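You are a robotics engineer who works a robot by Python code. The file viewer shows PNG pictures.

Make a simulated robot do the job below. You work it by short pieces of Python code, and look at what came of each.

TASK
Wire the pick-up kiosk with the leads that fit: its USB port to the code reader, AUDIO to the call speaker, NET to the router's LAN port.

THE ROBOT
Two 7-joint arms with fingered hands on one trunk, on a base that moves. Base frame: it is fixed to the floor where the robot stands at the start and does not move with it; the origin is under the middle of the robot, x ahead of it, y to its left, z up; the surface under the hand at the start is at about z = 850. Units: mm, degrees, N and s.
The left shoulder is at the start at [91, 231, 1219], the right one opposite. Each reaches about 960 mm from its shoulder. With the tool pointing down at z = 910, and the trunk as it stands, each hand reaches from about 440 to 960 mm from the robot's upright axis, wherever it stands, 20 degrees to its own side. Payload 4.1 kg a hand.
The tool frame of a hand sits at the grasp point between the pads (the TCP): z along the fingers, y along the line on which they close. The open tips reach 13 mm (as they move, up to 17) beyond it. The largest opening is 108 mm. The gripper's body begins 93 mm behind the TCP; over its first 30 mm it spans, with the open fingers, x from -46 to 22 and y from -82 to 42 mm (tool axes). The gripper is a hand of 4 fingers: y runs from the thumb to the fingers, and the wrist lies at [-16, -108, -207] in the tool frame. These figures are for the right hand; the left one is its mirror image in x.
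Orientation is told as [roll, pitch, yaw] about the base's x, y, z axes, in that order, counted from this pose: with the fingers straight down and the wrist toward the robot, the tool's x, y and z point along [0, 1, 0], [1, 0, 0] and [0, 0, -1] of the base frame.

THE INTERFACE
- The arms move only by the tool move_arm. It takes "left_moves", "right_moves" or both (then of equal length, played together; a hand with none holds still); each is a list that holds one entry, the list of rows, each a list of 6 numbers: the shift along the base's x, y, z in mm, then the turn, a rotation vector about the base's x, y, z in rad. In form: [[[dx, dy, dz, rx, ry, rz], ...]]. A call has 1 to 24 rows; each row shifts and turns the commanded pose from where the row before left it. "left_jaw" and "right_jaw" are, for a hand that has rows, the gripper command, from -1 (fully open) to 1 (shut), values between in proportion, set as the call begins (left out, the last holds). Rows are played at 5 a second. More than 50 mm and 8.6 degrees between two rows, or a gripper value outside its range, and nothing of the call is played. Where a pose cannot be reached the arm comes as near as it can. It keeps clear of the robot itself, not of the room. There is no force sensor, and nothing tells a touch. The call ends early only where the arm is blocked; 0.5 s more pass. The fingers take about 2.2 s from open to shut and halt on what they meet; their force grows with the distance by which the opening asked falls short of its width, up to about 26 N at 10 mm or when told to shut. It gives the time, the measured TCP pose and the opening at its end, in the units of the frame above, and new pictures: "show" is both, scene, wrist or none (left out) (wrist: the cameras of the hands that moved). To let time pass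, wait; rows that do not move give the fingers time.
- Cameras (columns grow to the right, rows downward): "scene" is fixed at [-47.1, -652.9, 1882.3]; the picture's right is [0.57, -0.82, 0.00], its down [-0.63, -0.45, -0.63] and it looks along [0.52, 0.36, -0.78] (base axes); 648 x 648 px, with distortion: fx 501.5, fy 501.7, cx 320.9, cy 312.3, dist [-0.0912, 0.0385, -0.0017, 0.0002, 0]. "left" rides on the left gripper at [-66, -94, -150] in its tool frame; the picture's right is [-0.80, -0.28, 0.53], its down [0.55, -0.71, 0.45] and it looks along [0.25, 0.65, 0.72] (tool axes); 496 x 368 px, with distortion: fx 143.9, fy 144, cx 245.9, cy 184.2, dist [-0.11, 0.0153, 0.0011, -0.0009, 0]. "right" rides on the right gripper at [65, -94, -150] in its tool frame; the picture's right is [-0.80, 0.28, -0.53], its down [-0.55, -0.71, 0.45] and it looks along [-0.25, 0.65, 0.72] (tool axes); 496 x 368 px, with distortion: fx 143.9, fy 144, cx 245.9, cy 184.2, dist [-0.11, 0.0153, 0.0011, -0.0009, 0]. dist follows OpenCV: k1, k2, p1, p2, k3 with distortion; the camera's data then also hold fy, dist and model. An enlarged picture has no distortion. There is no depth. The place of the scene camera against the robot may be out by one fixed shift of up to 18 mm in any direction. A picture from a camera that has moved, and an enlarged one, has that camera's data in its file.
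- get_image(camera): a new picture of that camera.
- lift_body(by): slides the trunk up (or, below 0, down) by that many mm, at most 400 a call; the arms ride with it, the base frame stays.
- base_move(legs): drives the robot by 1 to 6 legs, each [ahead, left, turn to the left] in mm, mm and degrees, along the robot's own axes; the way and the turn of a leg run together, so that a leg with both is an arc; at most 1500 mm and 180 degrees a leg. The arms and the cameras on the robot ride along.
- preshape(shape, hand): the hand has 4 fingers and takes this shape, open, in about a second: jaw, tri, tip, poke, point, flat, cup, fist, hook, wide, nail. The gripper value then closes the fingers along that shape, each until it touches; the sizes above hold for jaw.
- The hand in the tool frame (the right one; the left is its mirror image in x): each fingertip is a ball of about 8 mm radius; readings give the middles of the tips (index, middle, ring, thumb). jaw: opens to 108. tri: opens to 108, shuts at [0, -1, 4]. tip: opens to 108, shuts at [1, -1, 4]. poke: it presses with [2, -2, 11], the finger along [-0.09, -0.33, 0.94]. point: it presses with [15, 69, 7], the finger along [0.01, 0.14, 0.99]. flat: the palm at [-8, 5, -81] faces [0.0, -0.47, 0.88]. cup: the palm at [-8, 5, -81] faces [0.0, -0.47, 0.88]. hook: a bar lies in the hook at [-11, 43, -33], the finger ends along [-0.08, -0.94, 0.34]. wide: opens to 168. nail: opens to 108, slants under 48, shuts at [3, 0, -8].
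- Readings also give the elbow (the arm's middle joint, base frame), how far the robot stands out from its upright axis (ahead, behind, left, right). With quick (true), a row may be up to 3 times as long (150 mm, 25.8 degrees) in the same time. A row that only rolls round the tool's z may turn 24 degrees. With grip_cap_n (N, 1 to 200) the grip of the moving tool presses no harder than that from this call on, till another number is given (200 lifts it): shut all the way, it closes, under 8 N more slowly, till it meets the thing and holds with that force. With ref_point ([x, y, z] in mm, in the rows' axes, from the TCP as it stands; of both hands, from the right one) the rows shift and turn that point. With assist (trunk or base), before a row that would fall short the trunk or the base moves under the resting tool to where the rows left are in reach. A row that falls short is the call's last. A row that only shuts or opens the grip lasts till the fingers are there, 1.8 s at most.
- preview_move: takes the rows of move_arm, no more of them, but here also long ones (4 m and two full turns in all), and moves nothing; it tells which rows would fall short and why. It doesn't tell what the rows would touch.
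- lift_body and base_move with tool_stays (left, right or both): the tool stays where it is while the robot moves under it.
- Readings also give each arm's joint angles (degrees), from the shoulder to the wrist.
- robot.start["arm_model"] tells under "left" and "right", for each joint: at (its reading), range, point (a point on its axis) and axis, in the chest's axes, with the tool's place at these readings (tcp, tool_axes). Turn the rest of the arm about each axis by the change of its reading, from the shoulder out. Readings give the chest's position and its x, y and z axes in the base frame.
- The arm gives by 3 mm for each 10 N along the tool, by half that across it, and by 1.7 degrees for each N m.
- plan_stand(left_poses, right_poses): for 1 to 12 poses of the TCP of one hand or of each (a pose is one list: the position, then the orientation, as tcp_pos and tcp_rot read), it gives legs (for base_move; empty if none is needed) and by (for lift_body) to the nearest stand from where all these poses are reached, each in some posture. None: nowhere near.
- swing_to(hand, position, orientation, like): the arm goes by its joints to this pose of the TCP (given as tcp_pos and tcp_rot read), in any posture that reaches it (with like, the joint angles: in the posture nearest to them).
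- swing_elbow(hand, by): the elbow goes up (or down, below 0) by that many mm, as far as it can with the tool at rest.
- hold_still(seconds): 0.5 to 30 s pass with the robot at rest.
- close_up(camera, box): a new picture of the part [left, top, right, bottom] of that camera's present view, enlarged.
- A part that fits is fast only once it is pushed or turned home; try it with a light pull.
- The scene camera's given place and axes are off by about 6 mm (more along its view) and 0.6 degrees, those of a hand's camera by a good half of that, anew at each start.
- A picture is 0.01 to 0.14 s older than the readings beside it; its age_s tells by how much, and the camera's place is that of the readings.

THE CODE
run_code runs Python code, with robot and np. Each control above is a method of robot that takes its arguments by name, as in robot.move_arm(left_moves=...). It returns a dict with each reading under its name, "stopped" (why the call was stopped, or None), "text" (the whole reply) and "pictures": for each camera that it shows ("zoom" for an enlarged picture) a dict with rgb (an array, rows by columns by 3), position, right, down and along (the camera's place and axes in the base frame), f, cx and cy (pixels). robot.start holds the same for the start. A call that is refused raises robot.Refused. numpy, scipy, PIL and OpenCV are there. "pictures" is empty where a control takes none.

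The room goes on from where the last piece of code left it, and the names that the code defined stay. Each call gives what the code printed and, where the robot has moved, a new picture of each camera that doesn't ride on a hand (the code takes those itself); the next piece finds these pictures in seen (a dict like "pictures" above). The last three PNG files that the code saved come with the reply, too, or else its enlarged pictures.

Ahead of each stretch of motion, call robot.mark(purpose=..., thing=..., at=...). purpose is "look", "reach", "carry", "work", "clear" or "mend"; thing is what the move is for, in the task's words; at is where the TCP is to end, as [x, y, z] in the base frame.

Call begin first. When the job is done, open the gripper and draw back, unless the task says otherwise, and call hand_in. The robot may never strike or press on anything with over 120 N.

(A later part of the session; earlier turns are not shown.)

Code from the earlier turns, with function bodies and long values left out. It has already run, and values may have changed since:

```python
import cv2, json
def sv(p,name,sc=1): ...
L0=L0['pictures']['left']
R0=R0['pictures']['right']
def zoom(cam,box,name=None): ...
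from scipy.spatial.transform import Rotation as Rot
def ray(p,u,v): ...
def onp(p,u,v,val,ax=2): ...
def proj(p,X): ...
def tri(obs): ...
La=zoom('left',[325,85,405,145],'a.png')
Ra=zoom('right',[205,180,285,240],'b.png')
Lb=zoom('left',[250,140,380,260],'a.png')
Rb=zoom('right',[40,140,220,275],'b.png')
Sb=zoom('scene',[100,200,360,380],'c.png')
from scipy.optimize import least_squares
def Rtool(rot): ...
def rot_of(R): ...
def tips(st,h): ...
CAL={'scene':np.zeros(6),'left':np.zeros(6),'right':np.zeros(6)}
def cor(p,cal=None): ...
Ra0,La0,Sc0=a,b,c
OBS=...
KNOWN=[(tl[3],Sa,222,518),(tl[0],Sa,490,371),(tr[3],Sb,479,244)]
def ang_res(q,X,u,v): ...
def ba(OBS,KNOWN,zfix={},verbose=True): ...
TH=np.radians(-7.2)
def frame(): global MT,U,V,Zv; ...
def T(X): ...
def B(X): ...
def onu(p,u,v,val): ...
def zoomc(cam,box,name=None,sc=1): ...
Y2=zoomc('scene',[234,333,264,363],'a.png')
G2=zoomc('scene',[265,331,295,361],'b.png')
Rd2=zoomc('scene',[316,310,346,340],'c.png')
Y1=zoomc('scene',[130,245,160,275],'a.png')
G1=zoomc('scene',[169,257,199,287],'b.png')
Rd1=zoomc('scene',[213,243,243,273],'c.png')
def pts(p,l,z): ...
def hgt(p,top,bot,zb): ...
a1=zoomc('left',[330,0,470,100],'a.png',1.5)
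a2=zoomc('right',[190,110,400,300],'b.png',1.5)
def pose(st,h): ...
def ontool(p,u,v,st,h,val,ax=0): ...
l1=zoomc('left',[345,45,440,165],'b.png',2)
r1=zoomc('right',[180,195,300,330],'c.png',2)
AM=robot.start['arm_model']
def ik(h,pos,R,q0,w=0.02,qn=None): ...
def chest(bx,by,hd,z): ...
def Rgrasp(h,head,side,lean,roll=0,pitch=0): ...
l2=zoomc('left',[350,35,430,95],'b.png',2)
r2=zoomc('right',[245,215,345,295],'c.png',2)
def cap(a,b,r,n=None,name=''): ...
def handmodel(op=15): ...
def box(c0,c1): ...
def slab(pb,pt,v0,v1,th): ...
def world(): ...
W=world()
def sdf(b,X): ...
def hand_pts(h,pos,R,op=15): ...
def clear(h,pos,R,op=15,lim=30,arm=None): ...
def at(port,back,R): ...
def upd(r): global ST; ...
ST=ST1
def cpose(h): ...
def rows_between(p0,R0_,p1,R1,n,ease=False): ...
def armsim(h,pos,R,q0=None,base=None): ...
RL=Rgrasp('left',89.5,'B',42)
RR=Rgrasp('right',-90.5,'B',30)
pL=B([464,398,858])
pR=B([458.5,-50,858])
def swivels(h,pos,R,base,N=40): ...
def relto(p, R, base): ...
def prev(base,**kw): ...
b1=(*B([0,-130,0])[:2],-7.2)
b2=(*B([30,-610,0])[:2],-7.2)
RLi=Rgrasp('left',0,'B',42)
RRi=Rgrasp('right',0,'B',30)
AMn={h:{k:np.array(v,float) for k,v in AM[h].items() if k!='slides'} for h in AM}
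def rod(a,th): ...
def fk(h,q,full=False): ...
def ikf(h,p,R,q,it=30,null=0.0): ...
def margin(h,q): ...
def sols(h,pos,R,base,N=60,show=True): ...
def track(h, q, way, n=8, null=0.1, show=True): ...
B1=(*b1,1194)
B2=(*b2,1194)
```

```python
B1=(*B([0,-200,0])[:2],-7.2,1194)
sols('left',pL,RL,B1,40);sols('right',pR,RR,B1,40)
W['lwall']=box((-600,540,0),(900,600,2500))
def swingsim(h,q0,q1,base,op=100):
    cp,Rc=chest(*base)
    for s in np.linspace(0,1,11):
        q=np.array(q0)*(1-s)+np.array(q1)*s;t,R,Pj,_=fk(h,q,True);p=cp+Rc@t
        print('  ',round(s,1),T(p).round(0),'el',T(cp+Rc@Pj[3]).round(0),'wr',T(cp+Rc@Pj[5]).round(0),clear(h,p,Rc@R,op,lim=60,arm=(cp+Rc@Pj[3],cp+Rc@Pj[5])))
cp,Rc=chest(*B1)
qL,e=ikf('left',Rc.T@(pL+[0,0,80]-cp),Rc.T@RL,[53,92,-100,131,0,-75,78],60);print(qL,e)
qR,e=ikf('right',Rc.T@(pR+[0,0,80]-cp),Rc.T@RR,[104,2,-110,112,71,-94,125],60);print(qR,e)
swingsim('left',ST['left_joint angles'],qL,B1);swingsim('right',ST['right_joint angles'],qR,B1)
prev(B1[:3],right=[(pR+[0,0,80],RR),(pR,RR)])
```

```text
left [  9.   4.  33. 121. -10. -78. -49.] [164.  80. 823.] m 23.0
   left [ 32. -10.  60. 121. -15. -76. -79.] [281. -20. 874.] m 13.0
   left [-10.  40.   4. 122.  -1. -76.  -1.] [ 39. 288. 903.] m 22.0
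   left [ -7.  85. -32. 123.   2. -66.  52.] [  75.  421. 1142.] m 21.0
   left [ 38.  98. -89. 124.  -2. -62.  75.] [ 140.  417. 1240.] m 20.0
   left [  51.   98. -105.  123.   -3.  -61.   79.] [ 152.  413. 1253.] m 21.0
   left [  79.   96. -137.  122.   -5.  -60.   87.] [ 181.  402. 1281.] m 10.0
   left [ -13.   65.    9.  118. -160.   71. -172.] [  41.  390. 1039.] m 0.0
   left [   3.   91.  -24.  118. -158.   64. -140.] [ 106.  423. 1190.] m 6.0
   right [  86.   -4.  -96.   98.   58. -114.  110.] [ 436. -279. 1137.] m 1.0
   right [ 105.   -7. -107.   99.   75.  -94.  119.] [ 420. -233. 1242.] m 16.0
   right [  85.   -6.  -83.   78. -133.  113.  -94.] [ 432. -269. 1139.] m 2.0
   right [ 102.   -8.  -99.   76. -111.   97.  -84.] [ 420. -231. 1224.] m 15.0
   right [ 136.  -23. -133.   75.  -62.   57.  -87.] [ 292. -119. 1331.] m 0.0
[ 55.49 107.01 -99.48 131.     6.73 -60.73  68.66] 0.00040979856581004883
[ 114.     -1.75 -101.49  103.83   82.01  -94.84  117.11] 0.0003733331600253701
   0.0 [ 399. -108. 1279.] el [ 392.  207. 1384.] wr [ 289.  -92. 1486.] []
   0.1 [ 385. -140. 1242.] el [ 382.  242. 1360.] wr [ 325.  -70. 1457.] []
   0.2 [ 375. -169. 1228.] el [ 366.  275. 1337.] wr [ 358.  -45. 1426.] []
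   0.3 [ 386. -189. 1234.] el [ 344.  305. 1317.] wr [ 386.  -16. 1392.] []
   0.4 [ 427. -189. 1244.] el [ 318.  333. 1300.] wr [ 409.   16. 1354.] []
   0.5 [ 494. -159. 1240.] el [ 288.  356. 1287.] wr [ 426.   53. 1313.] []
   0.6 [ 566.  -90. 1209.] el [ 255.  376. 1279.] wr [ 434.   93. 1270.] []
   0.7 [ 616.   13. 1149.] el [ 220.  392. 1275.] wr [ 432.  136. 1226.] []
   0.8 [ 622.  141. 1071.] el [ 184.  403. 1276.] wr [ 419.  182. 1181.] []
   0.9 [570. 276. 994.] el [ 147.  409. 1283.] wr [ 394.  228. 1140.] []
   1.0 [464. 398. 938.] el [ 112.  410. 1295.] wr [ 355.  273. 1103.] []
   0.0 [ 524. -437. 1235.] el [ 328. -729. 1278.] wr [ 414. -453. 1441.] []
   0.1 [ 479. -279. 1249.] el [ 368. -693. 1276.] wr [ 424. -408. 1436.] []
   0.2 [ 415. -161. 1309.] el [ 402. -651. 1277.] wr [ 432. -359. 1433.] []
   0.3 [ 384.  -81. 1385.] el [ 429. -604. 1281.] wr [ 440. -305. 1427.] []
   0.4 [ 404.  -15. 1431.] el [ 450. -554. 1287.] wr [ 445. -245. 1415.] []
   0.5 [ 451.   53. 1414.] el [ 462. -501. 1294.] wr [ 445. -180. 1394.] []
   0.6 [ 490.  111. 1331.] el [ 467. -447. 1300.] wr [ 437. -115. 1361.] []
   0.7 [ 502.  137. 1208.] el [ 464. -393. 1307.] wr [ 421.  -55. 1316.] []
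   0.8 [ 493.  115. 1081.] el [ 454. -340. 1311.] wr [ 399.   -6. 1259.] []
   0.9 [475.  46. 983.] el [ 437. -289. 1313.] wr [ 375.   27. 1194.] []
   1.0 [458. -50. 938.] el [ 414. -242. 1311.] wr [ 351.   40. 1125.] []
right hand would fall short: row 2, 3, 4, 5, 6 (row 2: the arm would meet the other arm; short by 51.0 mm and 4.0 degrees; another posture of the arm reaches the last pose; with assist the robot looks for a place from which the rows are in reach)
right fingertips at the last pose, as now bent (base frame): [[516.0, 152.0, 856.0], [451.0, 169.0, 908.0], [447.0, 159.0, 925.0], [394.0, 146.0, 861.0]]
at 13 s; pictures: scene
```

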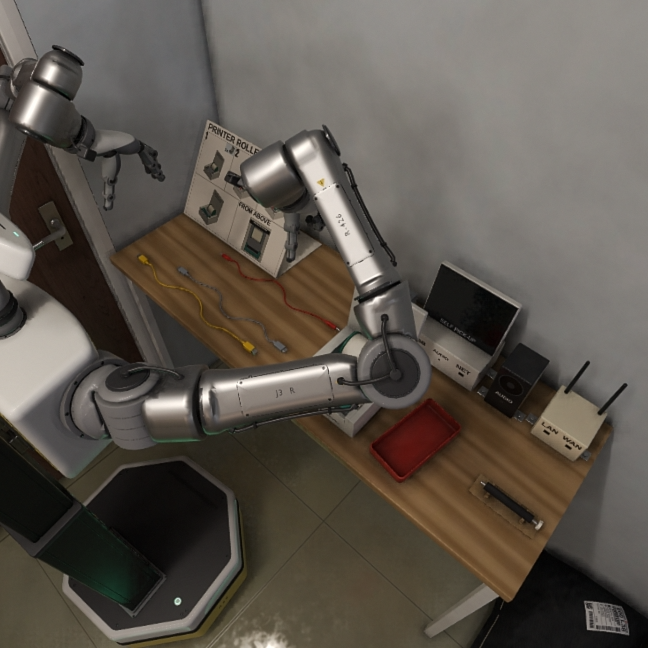

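```python
def BT(u,v,hd,z=1194): return (*B([u,v,0])[:2],hd+np.degrees(TH),z)
for bs in [(30,-610,0),(60,-700,15),(60,-760,25),(60,-610,25),(60,-760,0),(80,-820,35)]:
    print(bs)
    for h,p,R in (('left',at('NET',18,RLi),RLi),('right',at('LAN',18,RRi),RRi)):
        o=sols(h,p,R,BT(*bs),50,show=False)
        if h=='right': o=[a for a in o if a[0][4]+a[0][6]<-200]
        else: o=[a for a in o if a[0][5]<0 and a[1][2]>1050]
        o.sort(key=lambda a:-margin(h,a[0]))
        for q,el in o[:2]: print('  ',h,q.round(0),el.round(0),margin(h,q).round())
```

```text
(30, -610, 0)
   left [  78.   58. -108.  104.  -10.  -13.   45.] [ 422. -136. 1207.] 39.0
   left [ 66.  58. -91. 111.  20. -21.   8.] [ 402. -118. 1153.] 33.0
   right [ 106.   45. -129.   93. -148.   -6. -144.] [ 464. -966. 1342.] 16.0
   right [ 105.   46. -126.   96. -164.   -3. -129.] [ 462. -973. 1340.] 0.0
(60, -700, 15)
   left [  76.   50. -100.  105.   29.  -10.   -1.] [ 352. -172. 1181.] 39.0
   left [ 64.  49. -81. 108.  53. -24. -32.] [ 331. -164. 1121.] 36.0
   right [  98.   63. -118.  109. -141.   13. -155.] [  547. -1052.  1318.] 17.0
   right [ 105.   58. -126.  113. -164.   15. -126.] [  550. -1020.  1347.] 0.0
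(60, -760, 25)
   left [  85.   41. -102.   98.   83.   -6.  -51.] [ 316. -237. 1213.] 45.0
   left [ 101.   32. -120.   80. -152.  -16. -158.] [ 363. -308. 1295.] 12.0
   right [  82.   74.  -99.  113. -133.   25. -168.] [  581. -1105.  1265.] 4.0
   right [ 104.   64. -127.  118. -164.   23. -123.] [  589. -1028.  1348.] 0.0
(60, -610, 25)
   left [ 77.  27. -92.  97.  43. -21. -15.] [ 355. -146. 1136.] 47.0
   left [  82.   27. -100.   95.   32.  -14.    1.] [ 365. -151. 1167.] 47.0
   right [ 104.   87. -134.  118. -157.    7. -147.] [  519. -1016.  1340.] 7.0
   right [ 100.   88. -132.  114. -134.    3. -172.] [  516. -1025.  1330.] 0.0
(60, -760, 0)
   left [ 62.  77. -95. 112.  17.  -4.   6.] [ 345. -192. 1199.] 32.0
   left [ 36.  70. -52. 118.  62. -29. -47.] [ 306. -187. 1101.] 26.0
   right [ 110.   28. -124.   97. -164.   10. -114.] [  514. -1000.  1349.] 0.0
   right [ 104.   33. -120.   89. -114.    5. -172.] [  520. -1041.  1316.] 0.0
(80, -820, 35)
   left [ 77.  33. -82.  87. 108. -27. -87.] [ 267. -286. 1154.] 56.0
   left [ 102.   22. -122.   69. -153.  -28. -157.] [ 339. -370. 1286.] 11.0
   right [  70.   80.  -86.  121. -139.   36. -160.] [  636. -1122.  1242.] 12.0
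   right [  54.   79.  -67.  120. -134.   40. -172.] [  626. -1144.  1195.] 0.0
at 13 s; pictures: none, as the robot has not moved
```

```python
def brief(r):
    s=f"t={r['time']} stopped={r['stopped']} base={r['robot x, y, heading']} chestz={r['chest position'][2]}\n"
    for h in ('left','right'):
        s+=f" {h}: T={T(r[h+'_tcp_pos'])} rot={r[h+'_tcp_rot']} w={r[h+'_width']} {r[h+'_shape']} q={r[h+'_joint angles']} el={T(r[h+'_elbow']).round(0)} tips={r[h+'_fingertips'][0]},{r[h+'_fingertips'][3]}\n"
    print(s,end='')
    extra=[l for l in r['text'].split('\n') if not any(l.startswith(k) for k in ('time','left_','right_','trunk travel','robot x','stands out','chest '))]
    if extra: print(' >>',extra)
robot.mark(purpose='reach',thing='plugs of the network lead',at=list(pL))
r=upd(robot.base_move(legs=[[-22,-200,-7.2]]));brief(r)
r=upd(robot.swing_to(hand='left',position=list(pL+[0,0,80]),orientation=list(rot_of(RL)),like=list(qL)));brief(r)
```

```text
t=15.3 stopped=None base=[-35.0, -195.4, -7.1] chestz=1192.4
 left: T=[ 392.74 -109.64 1275.7 ] rot=[0.2, 0.1, -7.1] w=107.3 jaw q=[104.8, 54.3, -40.8, 120.3, -86.5, 115.4, -92.5] el=[ 384.  209. 1384.] tips=[-8.9, 61.6, 4.3],[7.0, -61.3, 2.2]
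 right: T=[ 518.67 -437.85 1229.3 ] rot=[0.2, 0.0, -7.1] w=100.0 nail q=[77.5, 71.4, -29.2, 112.2, -99.9, 104.5, -127.4] el=[ 317. -727. 1274.] tips=[0.3, 61.1, 2.6],[-6.1, -60.6, 2.8]
t=19.3 stopped=None base=[-34.9, -195.1, -7.0] chestz=1192.8
 left: T=[463.85 398.98 937.  ] rot=[42.0, 0.0, -7.8] w=107.8 jaw q=[49.1, 106.1, -91.1, 130.3, 8.4, -61.1, 67.1] el=[ 103.  413. 1288.] tips=[-8.9, 61.6, 4.3],[7.0, -61.3, 2.2]
 right: T=[ 518.02 -434.3  1229.6 ] rot=[0.0, 0.1, -6.9] w=100.0 nail q=[77.5, 71.3, -29.3, 112.0, -100.0, 104.5, -127.5] el=[ 319. -727. 1274.] tips=[0.3, 61.1, 2.6],[-6.1, -60.6, 2.8]
at 19 s; pictures: scene
```

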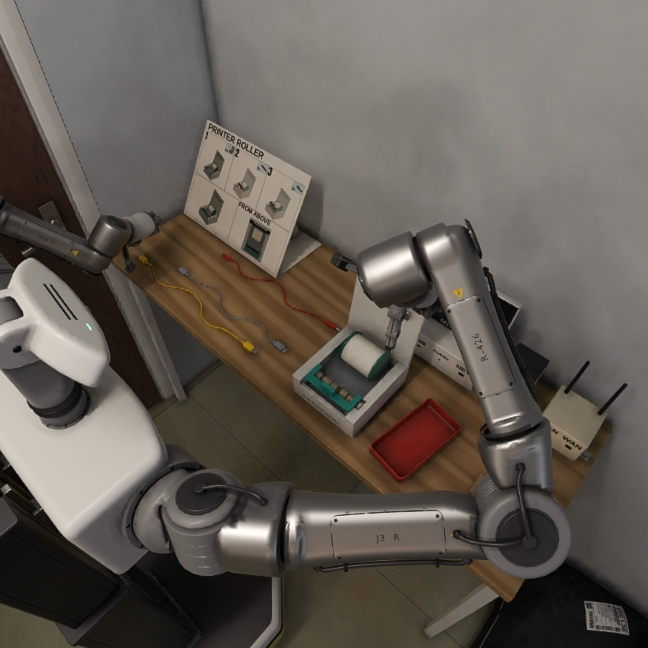

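```python
def img(cam,name=None,sc=2):
    p=robot.get_image(camera=cam)['pictures'][cam];p['cam']=cam
    if name: sv(p,name,sc)
    return p
ST2=ST
R2=img('right','a.png');L2=img('left','b.png')
S2=zoomc('scene',[280,270,440,440],'c.png')
```

```text
at 22 s; pictures: a.png, b.png, c.png
```

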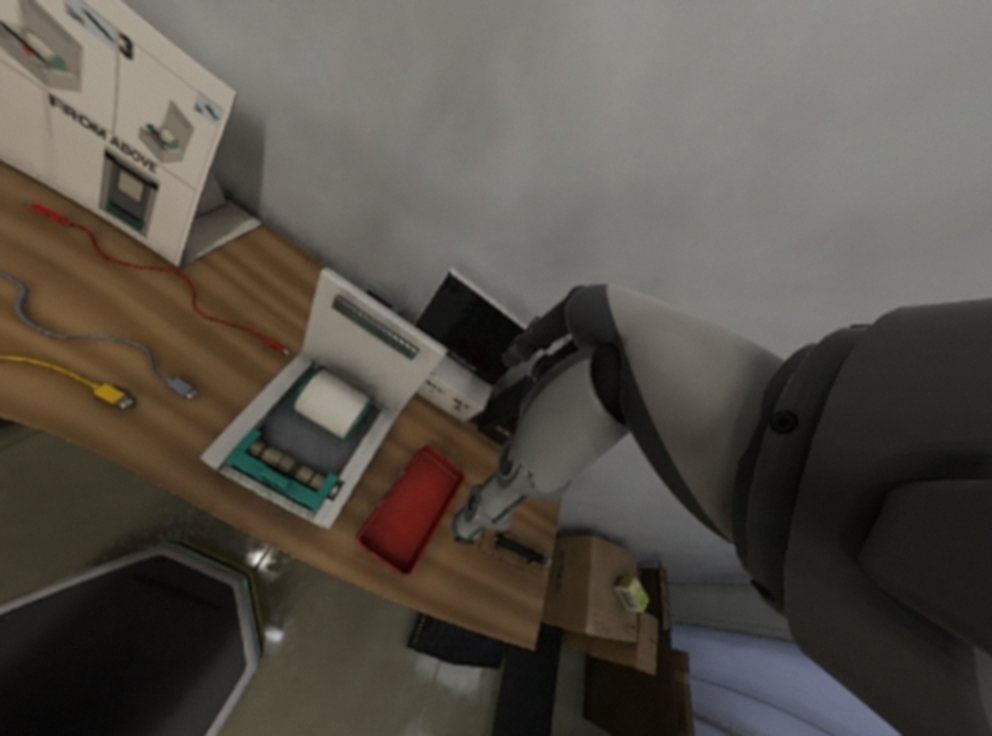

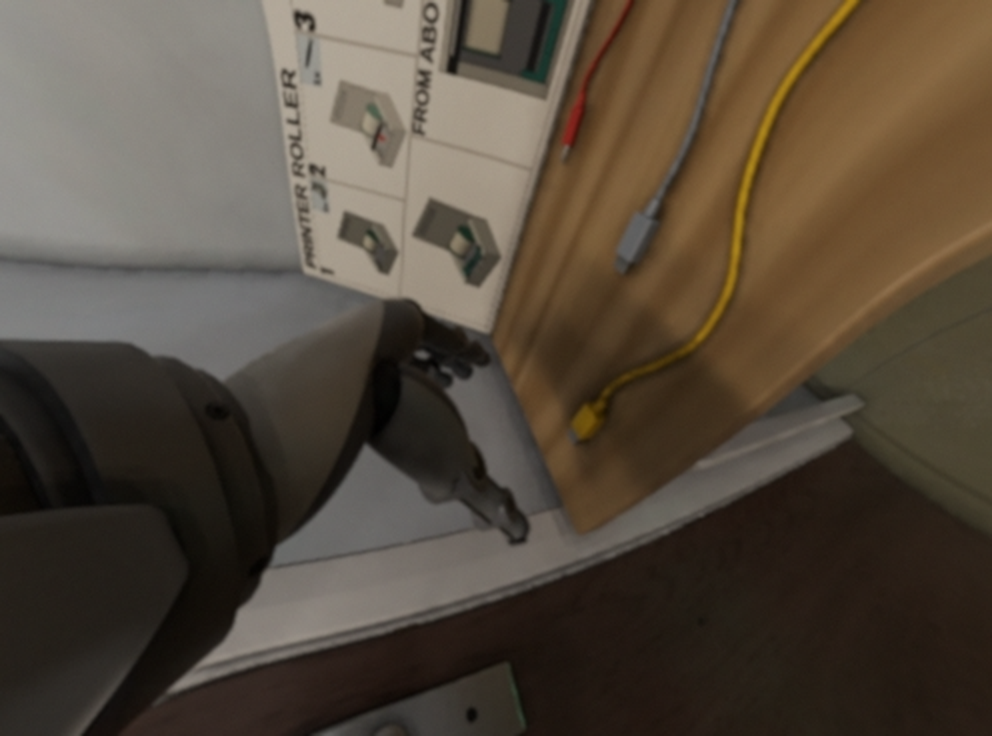

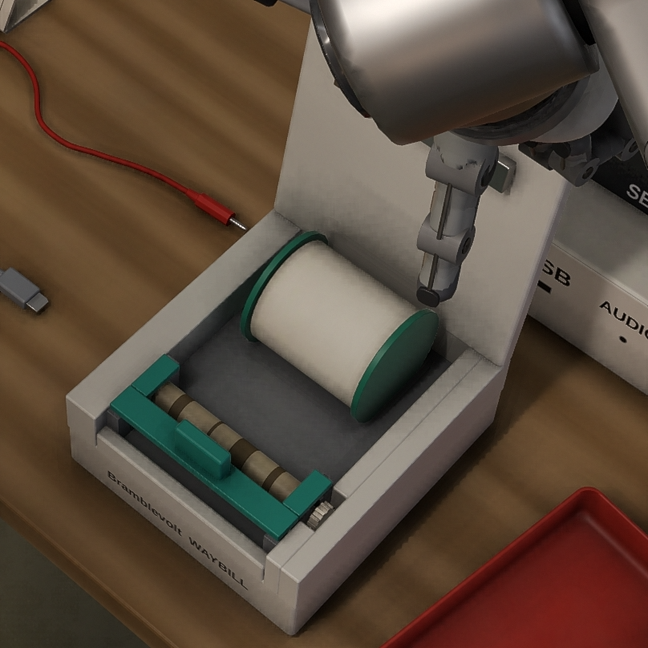

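```python
R2a=zoomc('right',[90,125,270,295],'a.png',2)
L2a=zoomc('left',[230,40,400,280],'b.png',2)
S2a=zoomc('scene',[60,190,200,300],'c.png')
```

```text
at 25 s; pictures: a.png, b.png, c.png
```

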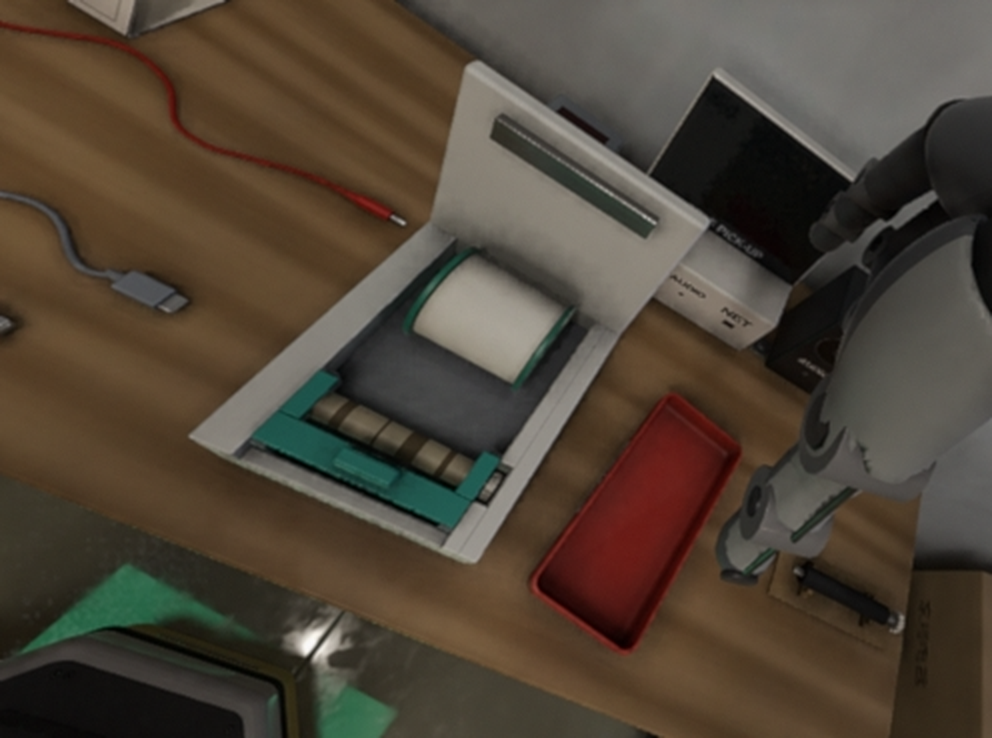

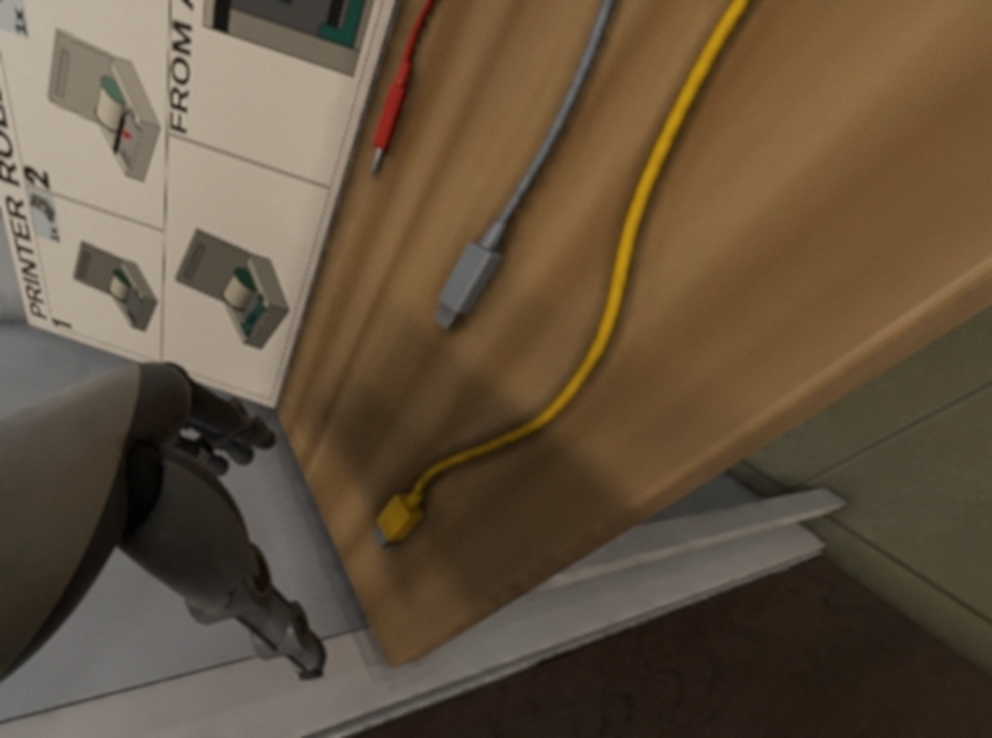

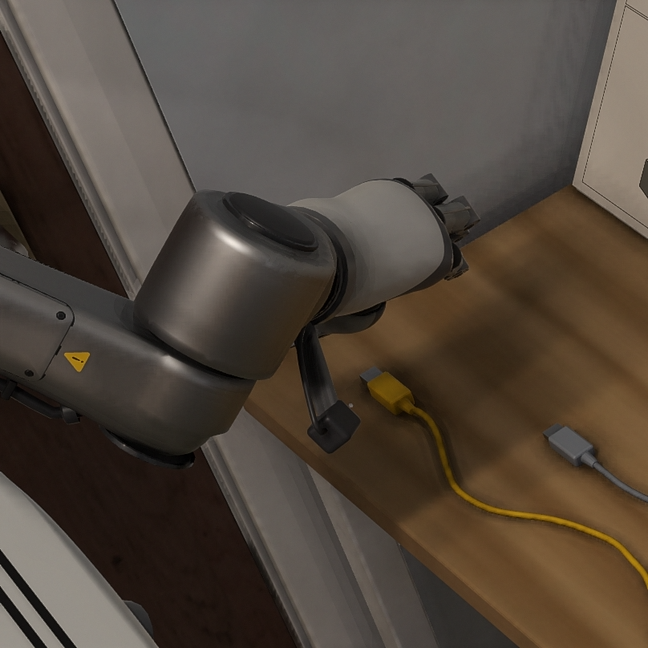

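```python
OBS['y1']=[(Y1,298,312),(L2a,401/2,518/2)]
try:
    r=upd(robot.swing_to(hand='right',position=list(pR+[0,0,80]),orientation=list(rot_of(RR)),like=list(qR)));brief(r)
except robot.Refused as e: print('refused',e)
```

```text
t=32.3 stopped=None base=[-34.9, -195.1, -7.0] chestz=1193.0
 left: T=[463.95 398.99 936.8 ] rot=[42.1, 0.0, -7.8] w=107.8 jaw q=[49.4, 106.0, -91.2, 130.6, 8.5, -61.5, 67.1] el=[ 103.  413. 1288.] tips=[-8.9, 61.6, 4.3],[7.0, -61.3, 2.2]
 right: T=[458.88 -49.17 937.6 ] rot=[-30.2, 0.3, -7.6] w=100.0 nail q=[112.9, -0.2, -100.9, 104.1, 80.7, -96.0, 116.1] el=[ 412. -250. 1305.] tips=[0.3, 61.1, 2.6],[-6.1, -60.6, 2.8]
at 32 s; pictures: scene
```

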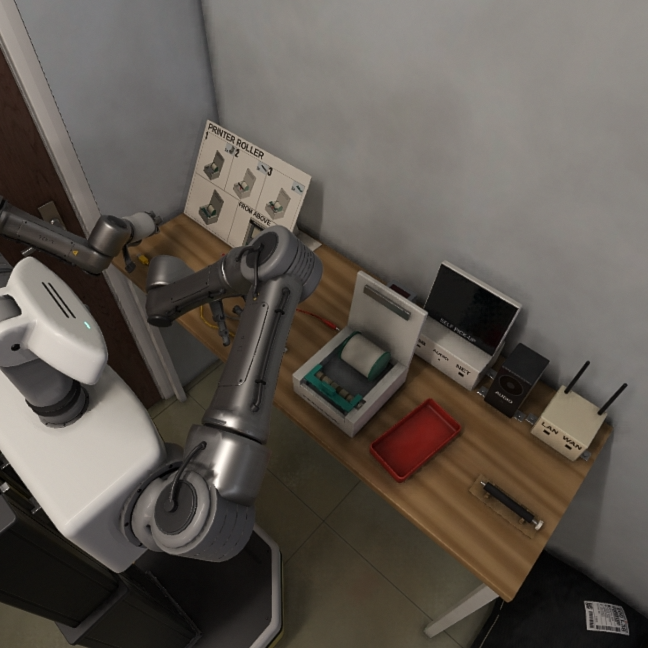

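```python
ST3=ST
S3=zoomc('scene',[330,255,490,415],'a.png')
R3=img('right','b.png')
S3k=zoomc('scene',[410,325,480,395],'c.png')
```

```text
at 35 s; pictures: a.png, b.png, c.png
```

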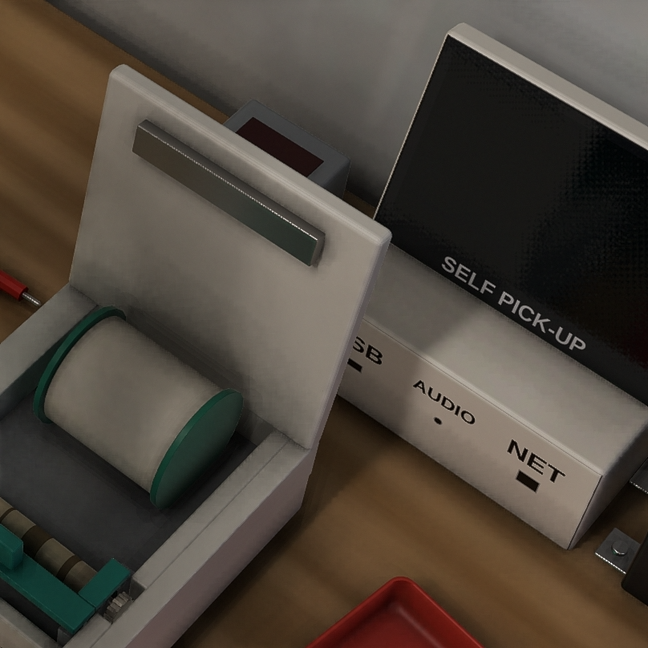

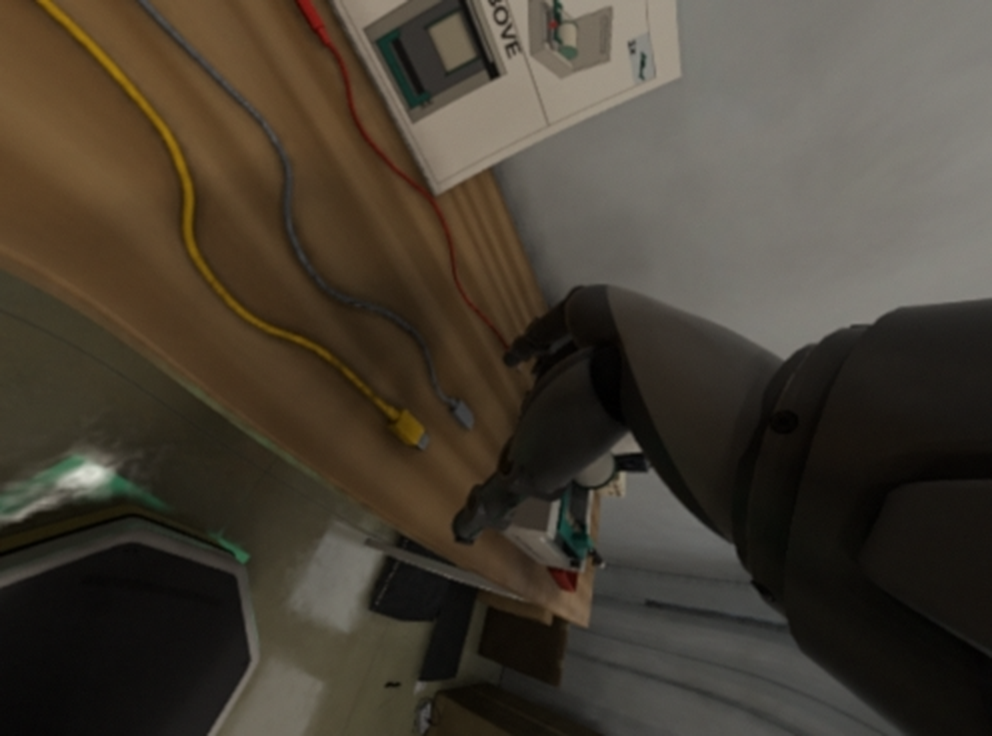

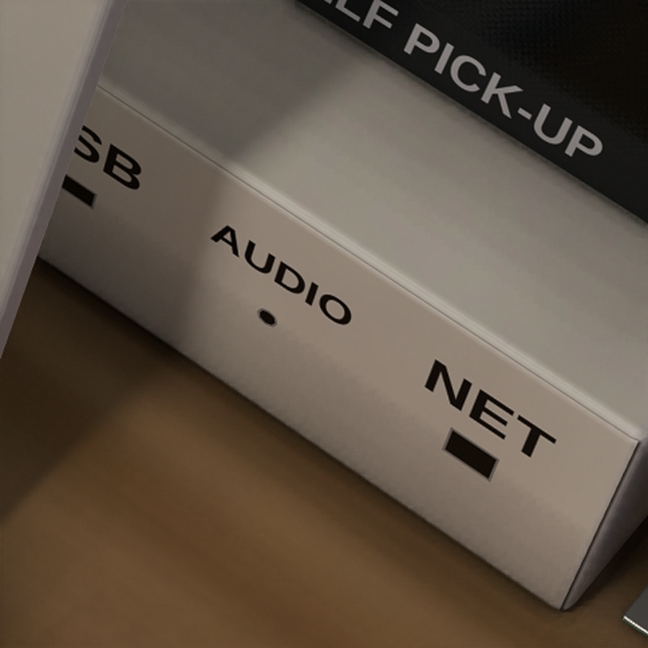

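```python
R3a=zoomc('right',[180,185,250,237],'a.png',2)
L3a=zoomc('left',[265,185,335,237],'b.png',2)
L3b=zoomc('left',[265,40,365,145],'c.png',2)
```

```text
at 38 s; pictures: a.png, b.png, c.png
```

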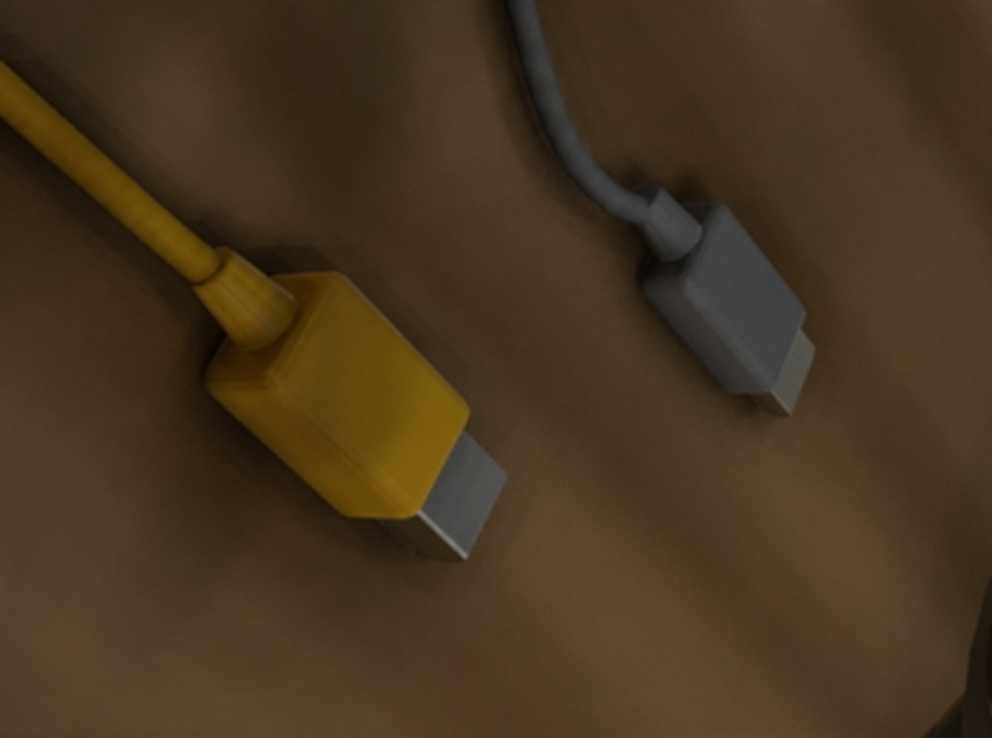

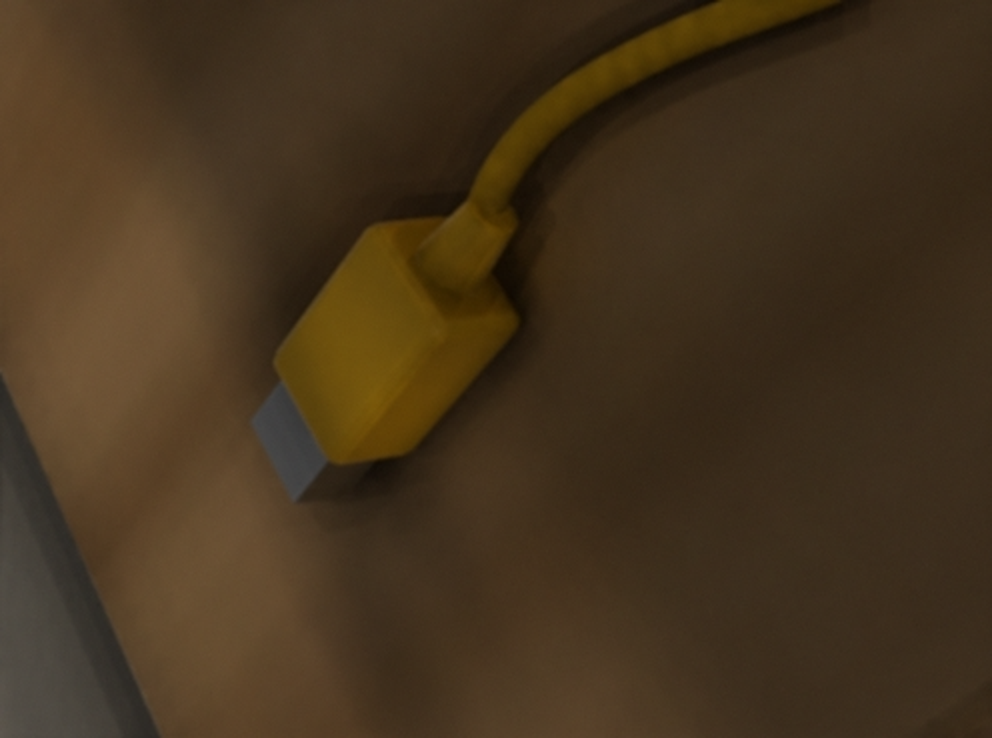

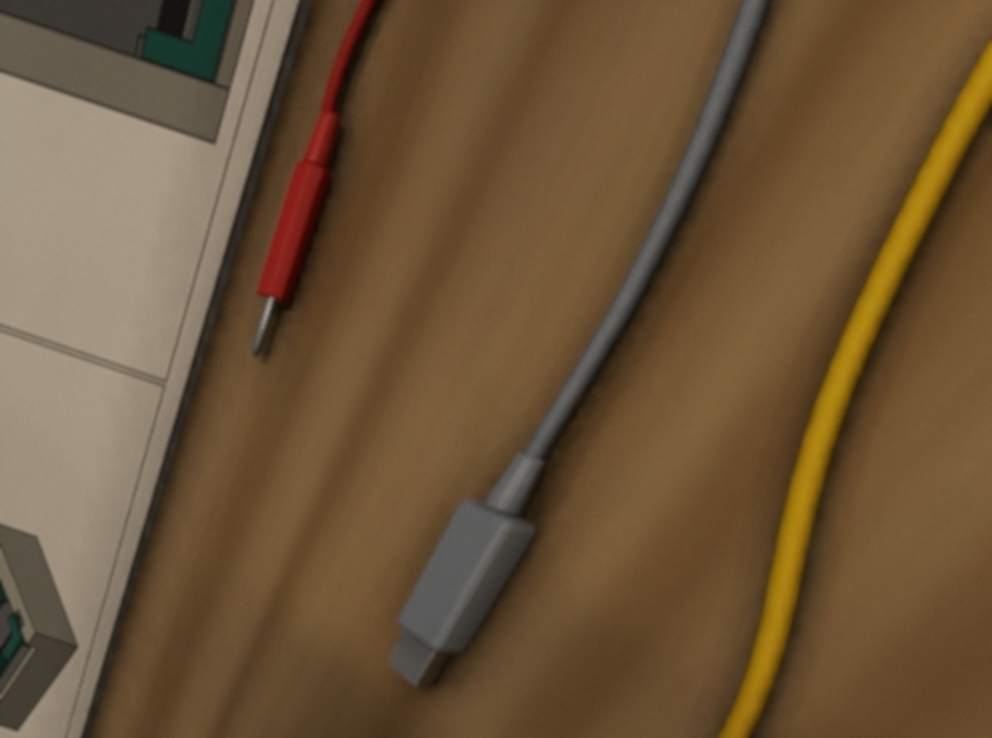

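```python
STAND={0:np.zeros(3)};SHOT={}
def tag(ps,stand,shot):
    for p in ps: p['stand']=stand;p['shot']=shot
    STAND.setdefault(stand,np.zeros(3));SHOT.setdefault(shot,np.zeros(6))
tag([L0,La,Lb,La0],0,'L0');tag([R0,Ra,Rb,Ra0],0,'R0');tag([a1,l1,l2],0,'L1');tag([a2,r1,r2],0,'R1')
tag([R2,R2a],1,'R2');tag([L2,L2a],1,'L2');tag([R3,R3a],1,'R3');tag([L3a,L3b],1,'L3')
STANDXY={0:np.zeros(3),1:np.array([-35,-195,0.])}
def stand_fix(X,k,st=None):
    s=(st or STAND)[k];Rz=rod([0,0,1],np.radians(s[2]));return (X-STANDXY[k])@Rz.T+STANDXY[k]+[s[0],s[1],0],Rz
def cor(p,cal=None,st=None,sh=None):
    c=(cal or CAL)[p['cam']].copy()
    if p.get('shot') in SHOT: c=c+(sh or SHOT)[p['shot']]
    if 'A' not in p:
        u,s,vt=np.linalg.svd(np.stack([p['right'],p['down'],p['along']],1));p['A']=u@vt
    A=p['A'];A2=A@cv2.Rodrigues(np.radians(c[3:]))[0];pos=np.array(p['position'])+A@c[:3]
    if 'stand' in p:
        pos,Rz=stand_fix(pos,p['stand'],st);A2=Rz@A2
    q=dict(p);q['position']=pos;q['right'],q['down'],q['along']=A2.T
    return q
def nrm(p,u,v):
    q=dict(p);q['right'],q['down'],q['along']=np.eye(3);d=ray(q,u,v)[1];return d
def ba(verbose=True,ssig=(1.5,1.5,0.12),extra=None):
    names=list(OBS);sk=[k for k in STAND if k!=0];hk=list(SHOT)
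    X0=np.array([tri([(cor(p),u,v) for p,u,v in OBS[n]])[0] for n in names])
    pics={};ob=[]
    for i,n in enumerate(names):
        for p,u,v in OBS[n]: pics[id(p)]=p;ob.append((i,id(p),nrm(p,u,v),p['f']))
    kn=[]
    for k in KNOWN:
        X,p,u,v=k[:4];pics[id(p)]=p;kn.append((X,id(p),nrm(p,u,v),p['f'],k[4] if len(k)>4 else 0,k[5] if len(k)>5 else 1.5))
    n0=18+3*len(sk)+6*len(hk)
    def unpack(x):
        cal={'scene':x[:6],'left':x[6:12],'right':x[12:18]};st={0:np.zeros(3)};st.update({k:x[18+3*i:21+3*i] for i,k in enumerate(sk)})
        o=18+3*len(sk);sh={k:x[o+6*i:o+6*i+6] for i,k in enumerate(hk)};return cal,st,sh,x[n0:].reshape(-1,3)
    I=np.array([o[0] for o in ob]);D=np.array([o[2] for o in ob]);F=np.array([o[3] for o in ob]);keys=list(pics);J=np.array([keys.index(o[1]) for o in ob])
    def f(x):
        cal,st,sh,X=unpack(x)
        res=[x[:3]/11,x[3:6]/0.5,x[6:9]/2.5,x[9:12]/0.3,x[12:15]/2.5,x[15:18]/0.3]+[st[k]/ssig for k in sk]+[sh[k]/[.3,.3,.3,.06,.06,.06] for k in hk]
        C=[cor(pics[k],cal,st,sh) for k in keys];O=np.array([c['position'] for c in C]);A=np.array([[c['right'],c['down'],c['along']] for c in C])
        w=np.einsum('nij,nj->ni',A[J],X[I]-O[J]);r=np.linalg.norm(w,axis=1)
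        res.append((np.cross(D,w/r[:,None])/np.hypot(1.0/F,0.4/r)[:,None]).ravel())
        for Xk,k,d,ff,sd,sg in kn:
            j=keys.index(k);w=A[j]@(stand_fix(Xk,sd,st)[0]-O[j]);r=np.linalg.norm(w);res.append(np.cross(d,w/r)/np.hypot(1.0/ff,sg/r))
        if extra: res.append(np.array(extra({n:X[i] for i,n in enumerate(names)})))
        return np.concatenate(res)
    x0=np.concatenate([CAL['scene'],CAL['left'],CAL['right']]+[STAND[k] for k in sk]+[SHOT[k] for k in hk]+[X0.ravel()])
    s=least_squares(f,x0,loss='soft_l1',f_scale=1.5,x_scale='jac',max_nfev=40);cal,st,sh,X=unpack(s.x)
    CAL.update(cal);STAND.update(st);SHOT.update(sh);P={n:X[i] for i,n in enumerate(names)}
    print(CAL,STAND,'cost',s.cost,'n',len(ob))
    if verbose:
        for n in names: print(n,T(P[n]),tri([(cor(p),u,v) for p,u,v in OBS[n]])[1])
    return P
OBS['y2t']=[(Y2,322,292),(R3a,376/2,395/2)]
OBS['g2t']=[(G2,317,311),(R3a,746/2,297/2),(R2a,146/2,289/2)]
OBS['y1t']=[(Y1,294,300),(L3a,355/2,346/2)];del OBS['y1']
OBS['g1t']=[(G1,309,300),(L3b,452/2,577/2)]
OBS['r1']=[(Rd1,298,310),(Lb,96,179),(Rb,220,50),(L3b,296/2,231/2)]
OBS['r1tip']=[(Rd1,205,249),(L3b,258/2,356/2)]
OBS['r2tip']=[(Rd2,458,408),(Lb,353,46),(Rb,464,214),(R2a,406/2,224/2)]
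OBS['y2a']=[(Y2,397,398),(R3a,466/2,557/2)];OBS['y2b']=[(Y2,447,359),(R3a,506/2,476/2)]
OBS['NET']=[(S3k,470,453),(R2a,729/2,324/2)];OBS['AUD']=[(S3k,267,317),(R2a,681/2,294/2)]
OBS['scrTL']+=[(R2a,713/2,78/2)]
OBS['lidTL']=[(La,233,112),(Ra,272,172),(S3,116,71),(R2a,470/2,66/2)]
OBS['lidTR']=[(S3,386,239),(r2,460/2,245/2),(R2a,707/2,225/2)]
OBS['lidBL']=[(La,229,328),(Ra,85,303),(S3,70,284),(R2a,431/2,222/2)]
OBS['prnFL']=[(S2,68,396),(R2a,190/2,436/2),(r1,199/2,492/2)]
OBS['prnFR']=[(S2,298,584),(R2a,474/2,562/2),(r1,473/2,659/2)]
OBS['rdWinBL']+=[(S3,253,117)];OBS['rdWinBR']+=[(S3,324,162)]
OBS['signBL']+=[(L2a,276/2,408/2)];OBS['signC']=[(Sb,443,294),(Lb,176,121),(Rb,343,110),(R3,437/2,194/2)]
OBS['signTR']+=[(R3,681/2,77/2),(R2,236/2,93/2)]
OBS['signTL']+=[(L2a,29/2,325/2)]
P=ba()
```

```text
{'scene': array([10.42,  7.89, -3.76,  0.03,  0.45,  0.29]), 'left': array([ 0.08, -0.28, -4.32, -0.05, -0.09,  0.04]), 'right': array([-3.86,  4.29, -0.6 , -0.  , -0.15, -0.  ])} {0: array([0., 0., 0.]), 1: array([ 2.23, -1.08, -0.03])} cost 37.469606066558875 n 110
y2 [456.98 -53.52 860.76] [0.6, 1.3, 1.6]
g2 [ 512.13 -105.71  855.26] [0.4, 1.0, 1.3]
g1 [512.19 280.29 857.04] [1.2, 0.9, 0.5]
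r1 [631.25 229.59 856.78] [0.6, 1.1, 1.1, 0.3]
r2 [ 647.21 -160.02  856.22] [0.9, 1.6, 2.3]
r2tip [ 650.9  -188.32  851.96] [0.6, 1.1, 0.5, 1.2]
signC [671.8   66.01 852.59] [2.8, 3.5, 0.8, 1.4]
signB [859.75  61.07 854.38] [1.2, 1.2]
lidTL [ 661.34 -223.92 1086.36] [0.4, 1.3, 0.3, 0.9]
lidBL [ 635.03 -222.78  920.5 ] [1.5, 2.4, 1.0, 0.7]
rdBolt [ 757.44 -206.08  845.18] [0.7, 0.7]
rdFTL [ 722.99 -218.66  934.83] [1.4, 1.4]
rdFBL [ 727.25 -220.47  847.35] [0.6, 0.6]
rdWinFL [ 739.2  -228.36  934.56] [0.3, 0.3]
rdWinBL [ 806.98 -230.29  934.38] [0.2, 0.4, 0.3]
rdWinBR [ 807.   -285.92  933.96] [0.4, 0.5, 0.4]
lidTR [ 662.15 -401.02 1085.8 ] [1.0, 2.1, 1.1]
signTL [ 820.18  478.39 1113.88] [1.5, 1.9, 1.7]
signBL [675.2  483.5  854.44] [0.7, 0.9, 0.5]
signTR [ 818.26   63.01 1113.07] [2.0, 0.7, 1.6, 1.0]
LAN [ 716.61 -721.18  889.87] [0.2, 0.2]
scrTL [ 814.41 -340.43 1077.51] [1.6, 0.2, 1.5]
scrTR [ 813.37 -535.76 1075.98] [1.5, 1.5]
WAN [ 716.28 -773.25  889.93] [0.2, 0.2]
spk [ 718.11 -607.26  889.59] [0.5, 0.5]
spkC [ 718.87 -607.22  959.4 ] [0.1, 0.1]
spkTR [ 719.93 -642.09  997.17] [0.2, 0.2]
spkTL [ 721.19 -572.43  997.89] [0.2, 0.2]
rtTL [ 719.87 -694.28  921.96] [0.5, 0.5]
rtTR [ 717.74 -800.55  922.86] [0.2, 0.2]
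kTR [ 720.47 -535.25  932.9 ] [0.9, 0.8, 1.2]
y2t [457.74 -53.34 860.72] [0.0, 0.0]
g2t [ 511.74 -107.01  857.51] [1.0, 0.2, 1.0]
y1t [458.34 393.04 871.92] [0.0, 0.0]
g1t [512.08 279.51 859.37] [0.3, 0.3]
r1tip [631.02 257.86 855.58] [0.0, 0.0]
y2a [451.75 -78.12 859.14] [0.0, 0.0]
y2b [463.1  -78.44 858.85] [0.0, 0.0]
NET [ 721.28 -498.5   887.42] [0.7, 0.7]
AUD [ 722.89 -436.16  885.86] [0.3, 0.3]
prnFL [ 443.61 -221.72  922.26] [0.6, 0.6, 1.2]
prnFR [ 441.29 -400.39  921.48] [0.8, 1.4, 0.8]
at 38 s; pictures: none, as the robot has not moved
```

```python
def extra(P):
    z=P['y2t'][2];t={k:T(P[k]) for k in ('NET','AUD','spk','LAN','WAN','spkC')}
    e=[(P['y1t'][2]-z)/.3,(P['g1t'][2]-z+2)/.5,(P['g2t'][2]-z+2)/.5,(P['r1'][2]-z+5.5)/.7,(P['r2tip'][2]-z+5.5)/.7,(P['r1tip'][2]-z+5.5)/.7]
    e+=[(t[k][2]-t['NET'][2])/.3 for k in ('AUD','spk','LAN','WAN')]
    return e
P=ba(False,extra=extra)
for n in ('y1t','y2t','g1t','g2t','r1','r2','NET','AUD','spk','LAN','WAN','lidTL','lidTR','lidBL'): print(n,T(P[n]),tri([(cor(p),u,v) for p,u,v in OBS[n]])[1])
def jawval(w,wmax=100): return float(np.clip(1-2*w/wmax,-1,1))
def lin(p0,R0_,p1,R1,step=45,ang=8,n=None,ease=True):
    w=Rot.from_matrix(R1@R0_.T).as_rotvec();d=p1-p0
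    n=n or max(1,int(np.ceil(max(np.linalg.norm(d)/step,np.degrees(np.linalg.norm(w))/ang))))
    return [(p0+d*s,Rot.from_rotvec(w*s).as_matrix()@R0_) for s in np.linspace(0,1,n+1)[1:]]
CMD={'left':(pL+[0,0,80],RL),'right':(pR+[0,0,80],RR)}
def torows(h,poses):
    p0,R0_=CMD[h];rows=[]
    for p,R in poses:
        rows.append([float(x) for x in list(p-p0)+list(Rot.from_matrix(R@R0_.T).as_rotvec())]);p0,R0_=p,R
    return rows
def go(left=None,right=None,ljaw=None,rjaw=None,**kw):
    a={};n=max(len(left or []),len(right or []))
    for h,l,j in (('left',left,ljaw),('right',right,rjaw)):
        if l:
            l=list(l)+[l[-1]]*(n-len(l));a[h+'_moves']=[torows(h,l)]
            if j is not None: a[h+'_jaw']=j
    r=upd(robot.move_arm(**a,**kw))
    for h,l in (('left',left),('right',right)):
        if l:
            CMD[h]=l[-1];p,R=cpose(h);e=np.linalg.norm(p-l[-1][0]);print(' err',h,T(p-l[-1][0]),np.degrees(Rot.from_matrix(R@l[-1][1].T).as_rotvec()))
            if r['stopped'] or e>6: CMD[h]=(p,R);print(' CMD reset')
    brief(r);return r
robot.mark(purpose='reach',thing='near plug of the network lead',at=list(pR))
p1=B([457.7,-50,858+35])
r=go(right=lin(*CMD['right'],p1,RR,n=6),rjaw=jawval(30))
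R4=zoomc('right',[190,150,310,240],'a.png',2)
S4=zoomc('scene',[190,270,300,380],'b.png')
```

```text
{'scene': array([ 9.23,  6.92, -3.12, -0.02,  0.51,  0.3 ]), 'left': array([ 0.49, -0.21, -5.3 , -0.05, -0.02, -0.04]), 'right': array([-3.  ,  4.23, -1.05, -0.09, -0.13, -0.  ])} {0: array([0., 0., 0.]), 1: array([ 2.12, -0.97, -0.  ])} cost 41.20793006960473 n 110
y1t [463.64 403.97 860.78] [0.1, 0.1]
y2t [457.79 -53.8  860.75] [0.0, 0.0]
g1t [512.36 279.3  858.63] [0.1, 0.1]
g2t [ 511.45 -107.53  858.47] [1.0, 0.1, 1.0]
r1 [631.89 229.57 855.6 ] [0.7, 1.7, 1.2, 0.5]
r2 [ 646.18 -161.09  857.92] [0.8, 1.6, 2.3]
NET [ 718.41 -499.17  891.51] [0.7, 0.7]
AUD [ 718.95 -437.45  891.51] [0.3, 0.3]
spk [ 716.73 -607.35  891.51] [0.5, 0.5]
LAN [ 715.39 -721.1   891.52] [0.3, 0.3]
WAN [ 715.09 -773.1   891.52] [0.3, 0.3]
lidTL [ 660.35 -224.64 1087.67] [0.4, 1.4, 0.3, 0.9]
lidTR [ 661.03 -401.32 1087.23] [1.1, 2.2, 1.1]
lidBL [ 633.98 -223.68  922.19] [1.5, 2.5, 1.0, 0.7]
 err right [ 0.16 -1.42 -1.3 ] [-0.16  0.32  0.1 ]
t=39.5 stopped=None base=[-34.9, -195.1, -7.0] chestz=1192.7
 left: T=[464.19 398.72 937.  ] rot=[42.1, 0.0, -7.8] w=107.8 jaw q=[49.4, 106.0, -91.1, 130.7, 8.5, -61.5, 67.0] el=[ 103.  413. 1288.] tips=[-8.9, 61.6, 4.3],[7.0, -61.3, 2.2]
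 right: T=[457.86 -51.42 891.7 ] rot=[-30.2, 0.3, -7.6] w=31.7 nail q=[102.8, -2.2, -101.1, 101.5, 72.7, -101.0, 116.1] el=[ 427. -255. 1241.] tips=[1.3, 18.9, -9.7],[-1.1, -27.0, -6.8]
 >> ["right joints allow a turn about the tool's z of: [40.0, -180.0]"]
at 39 s; pictures: scene, a.png, b.png
```

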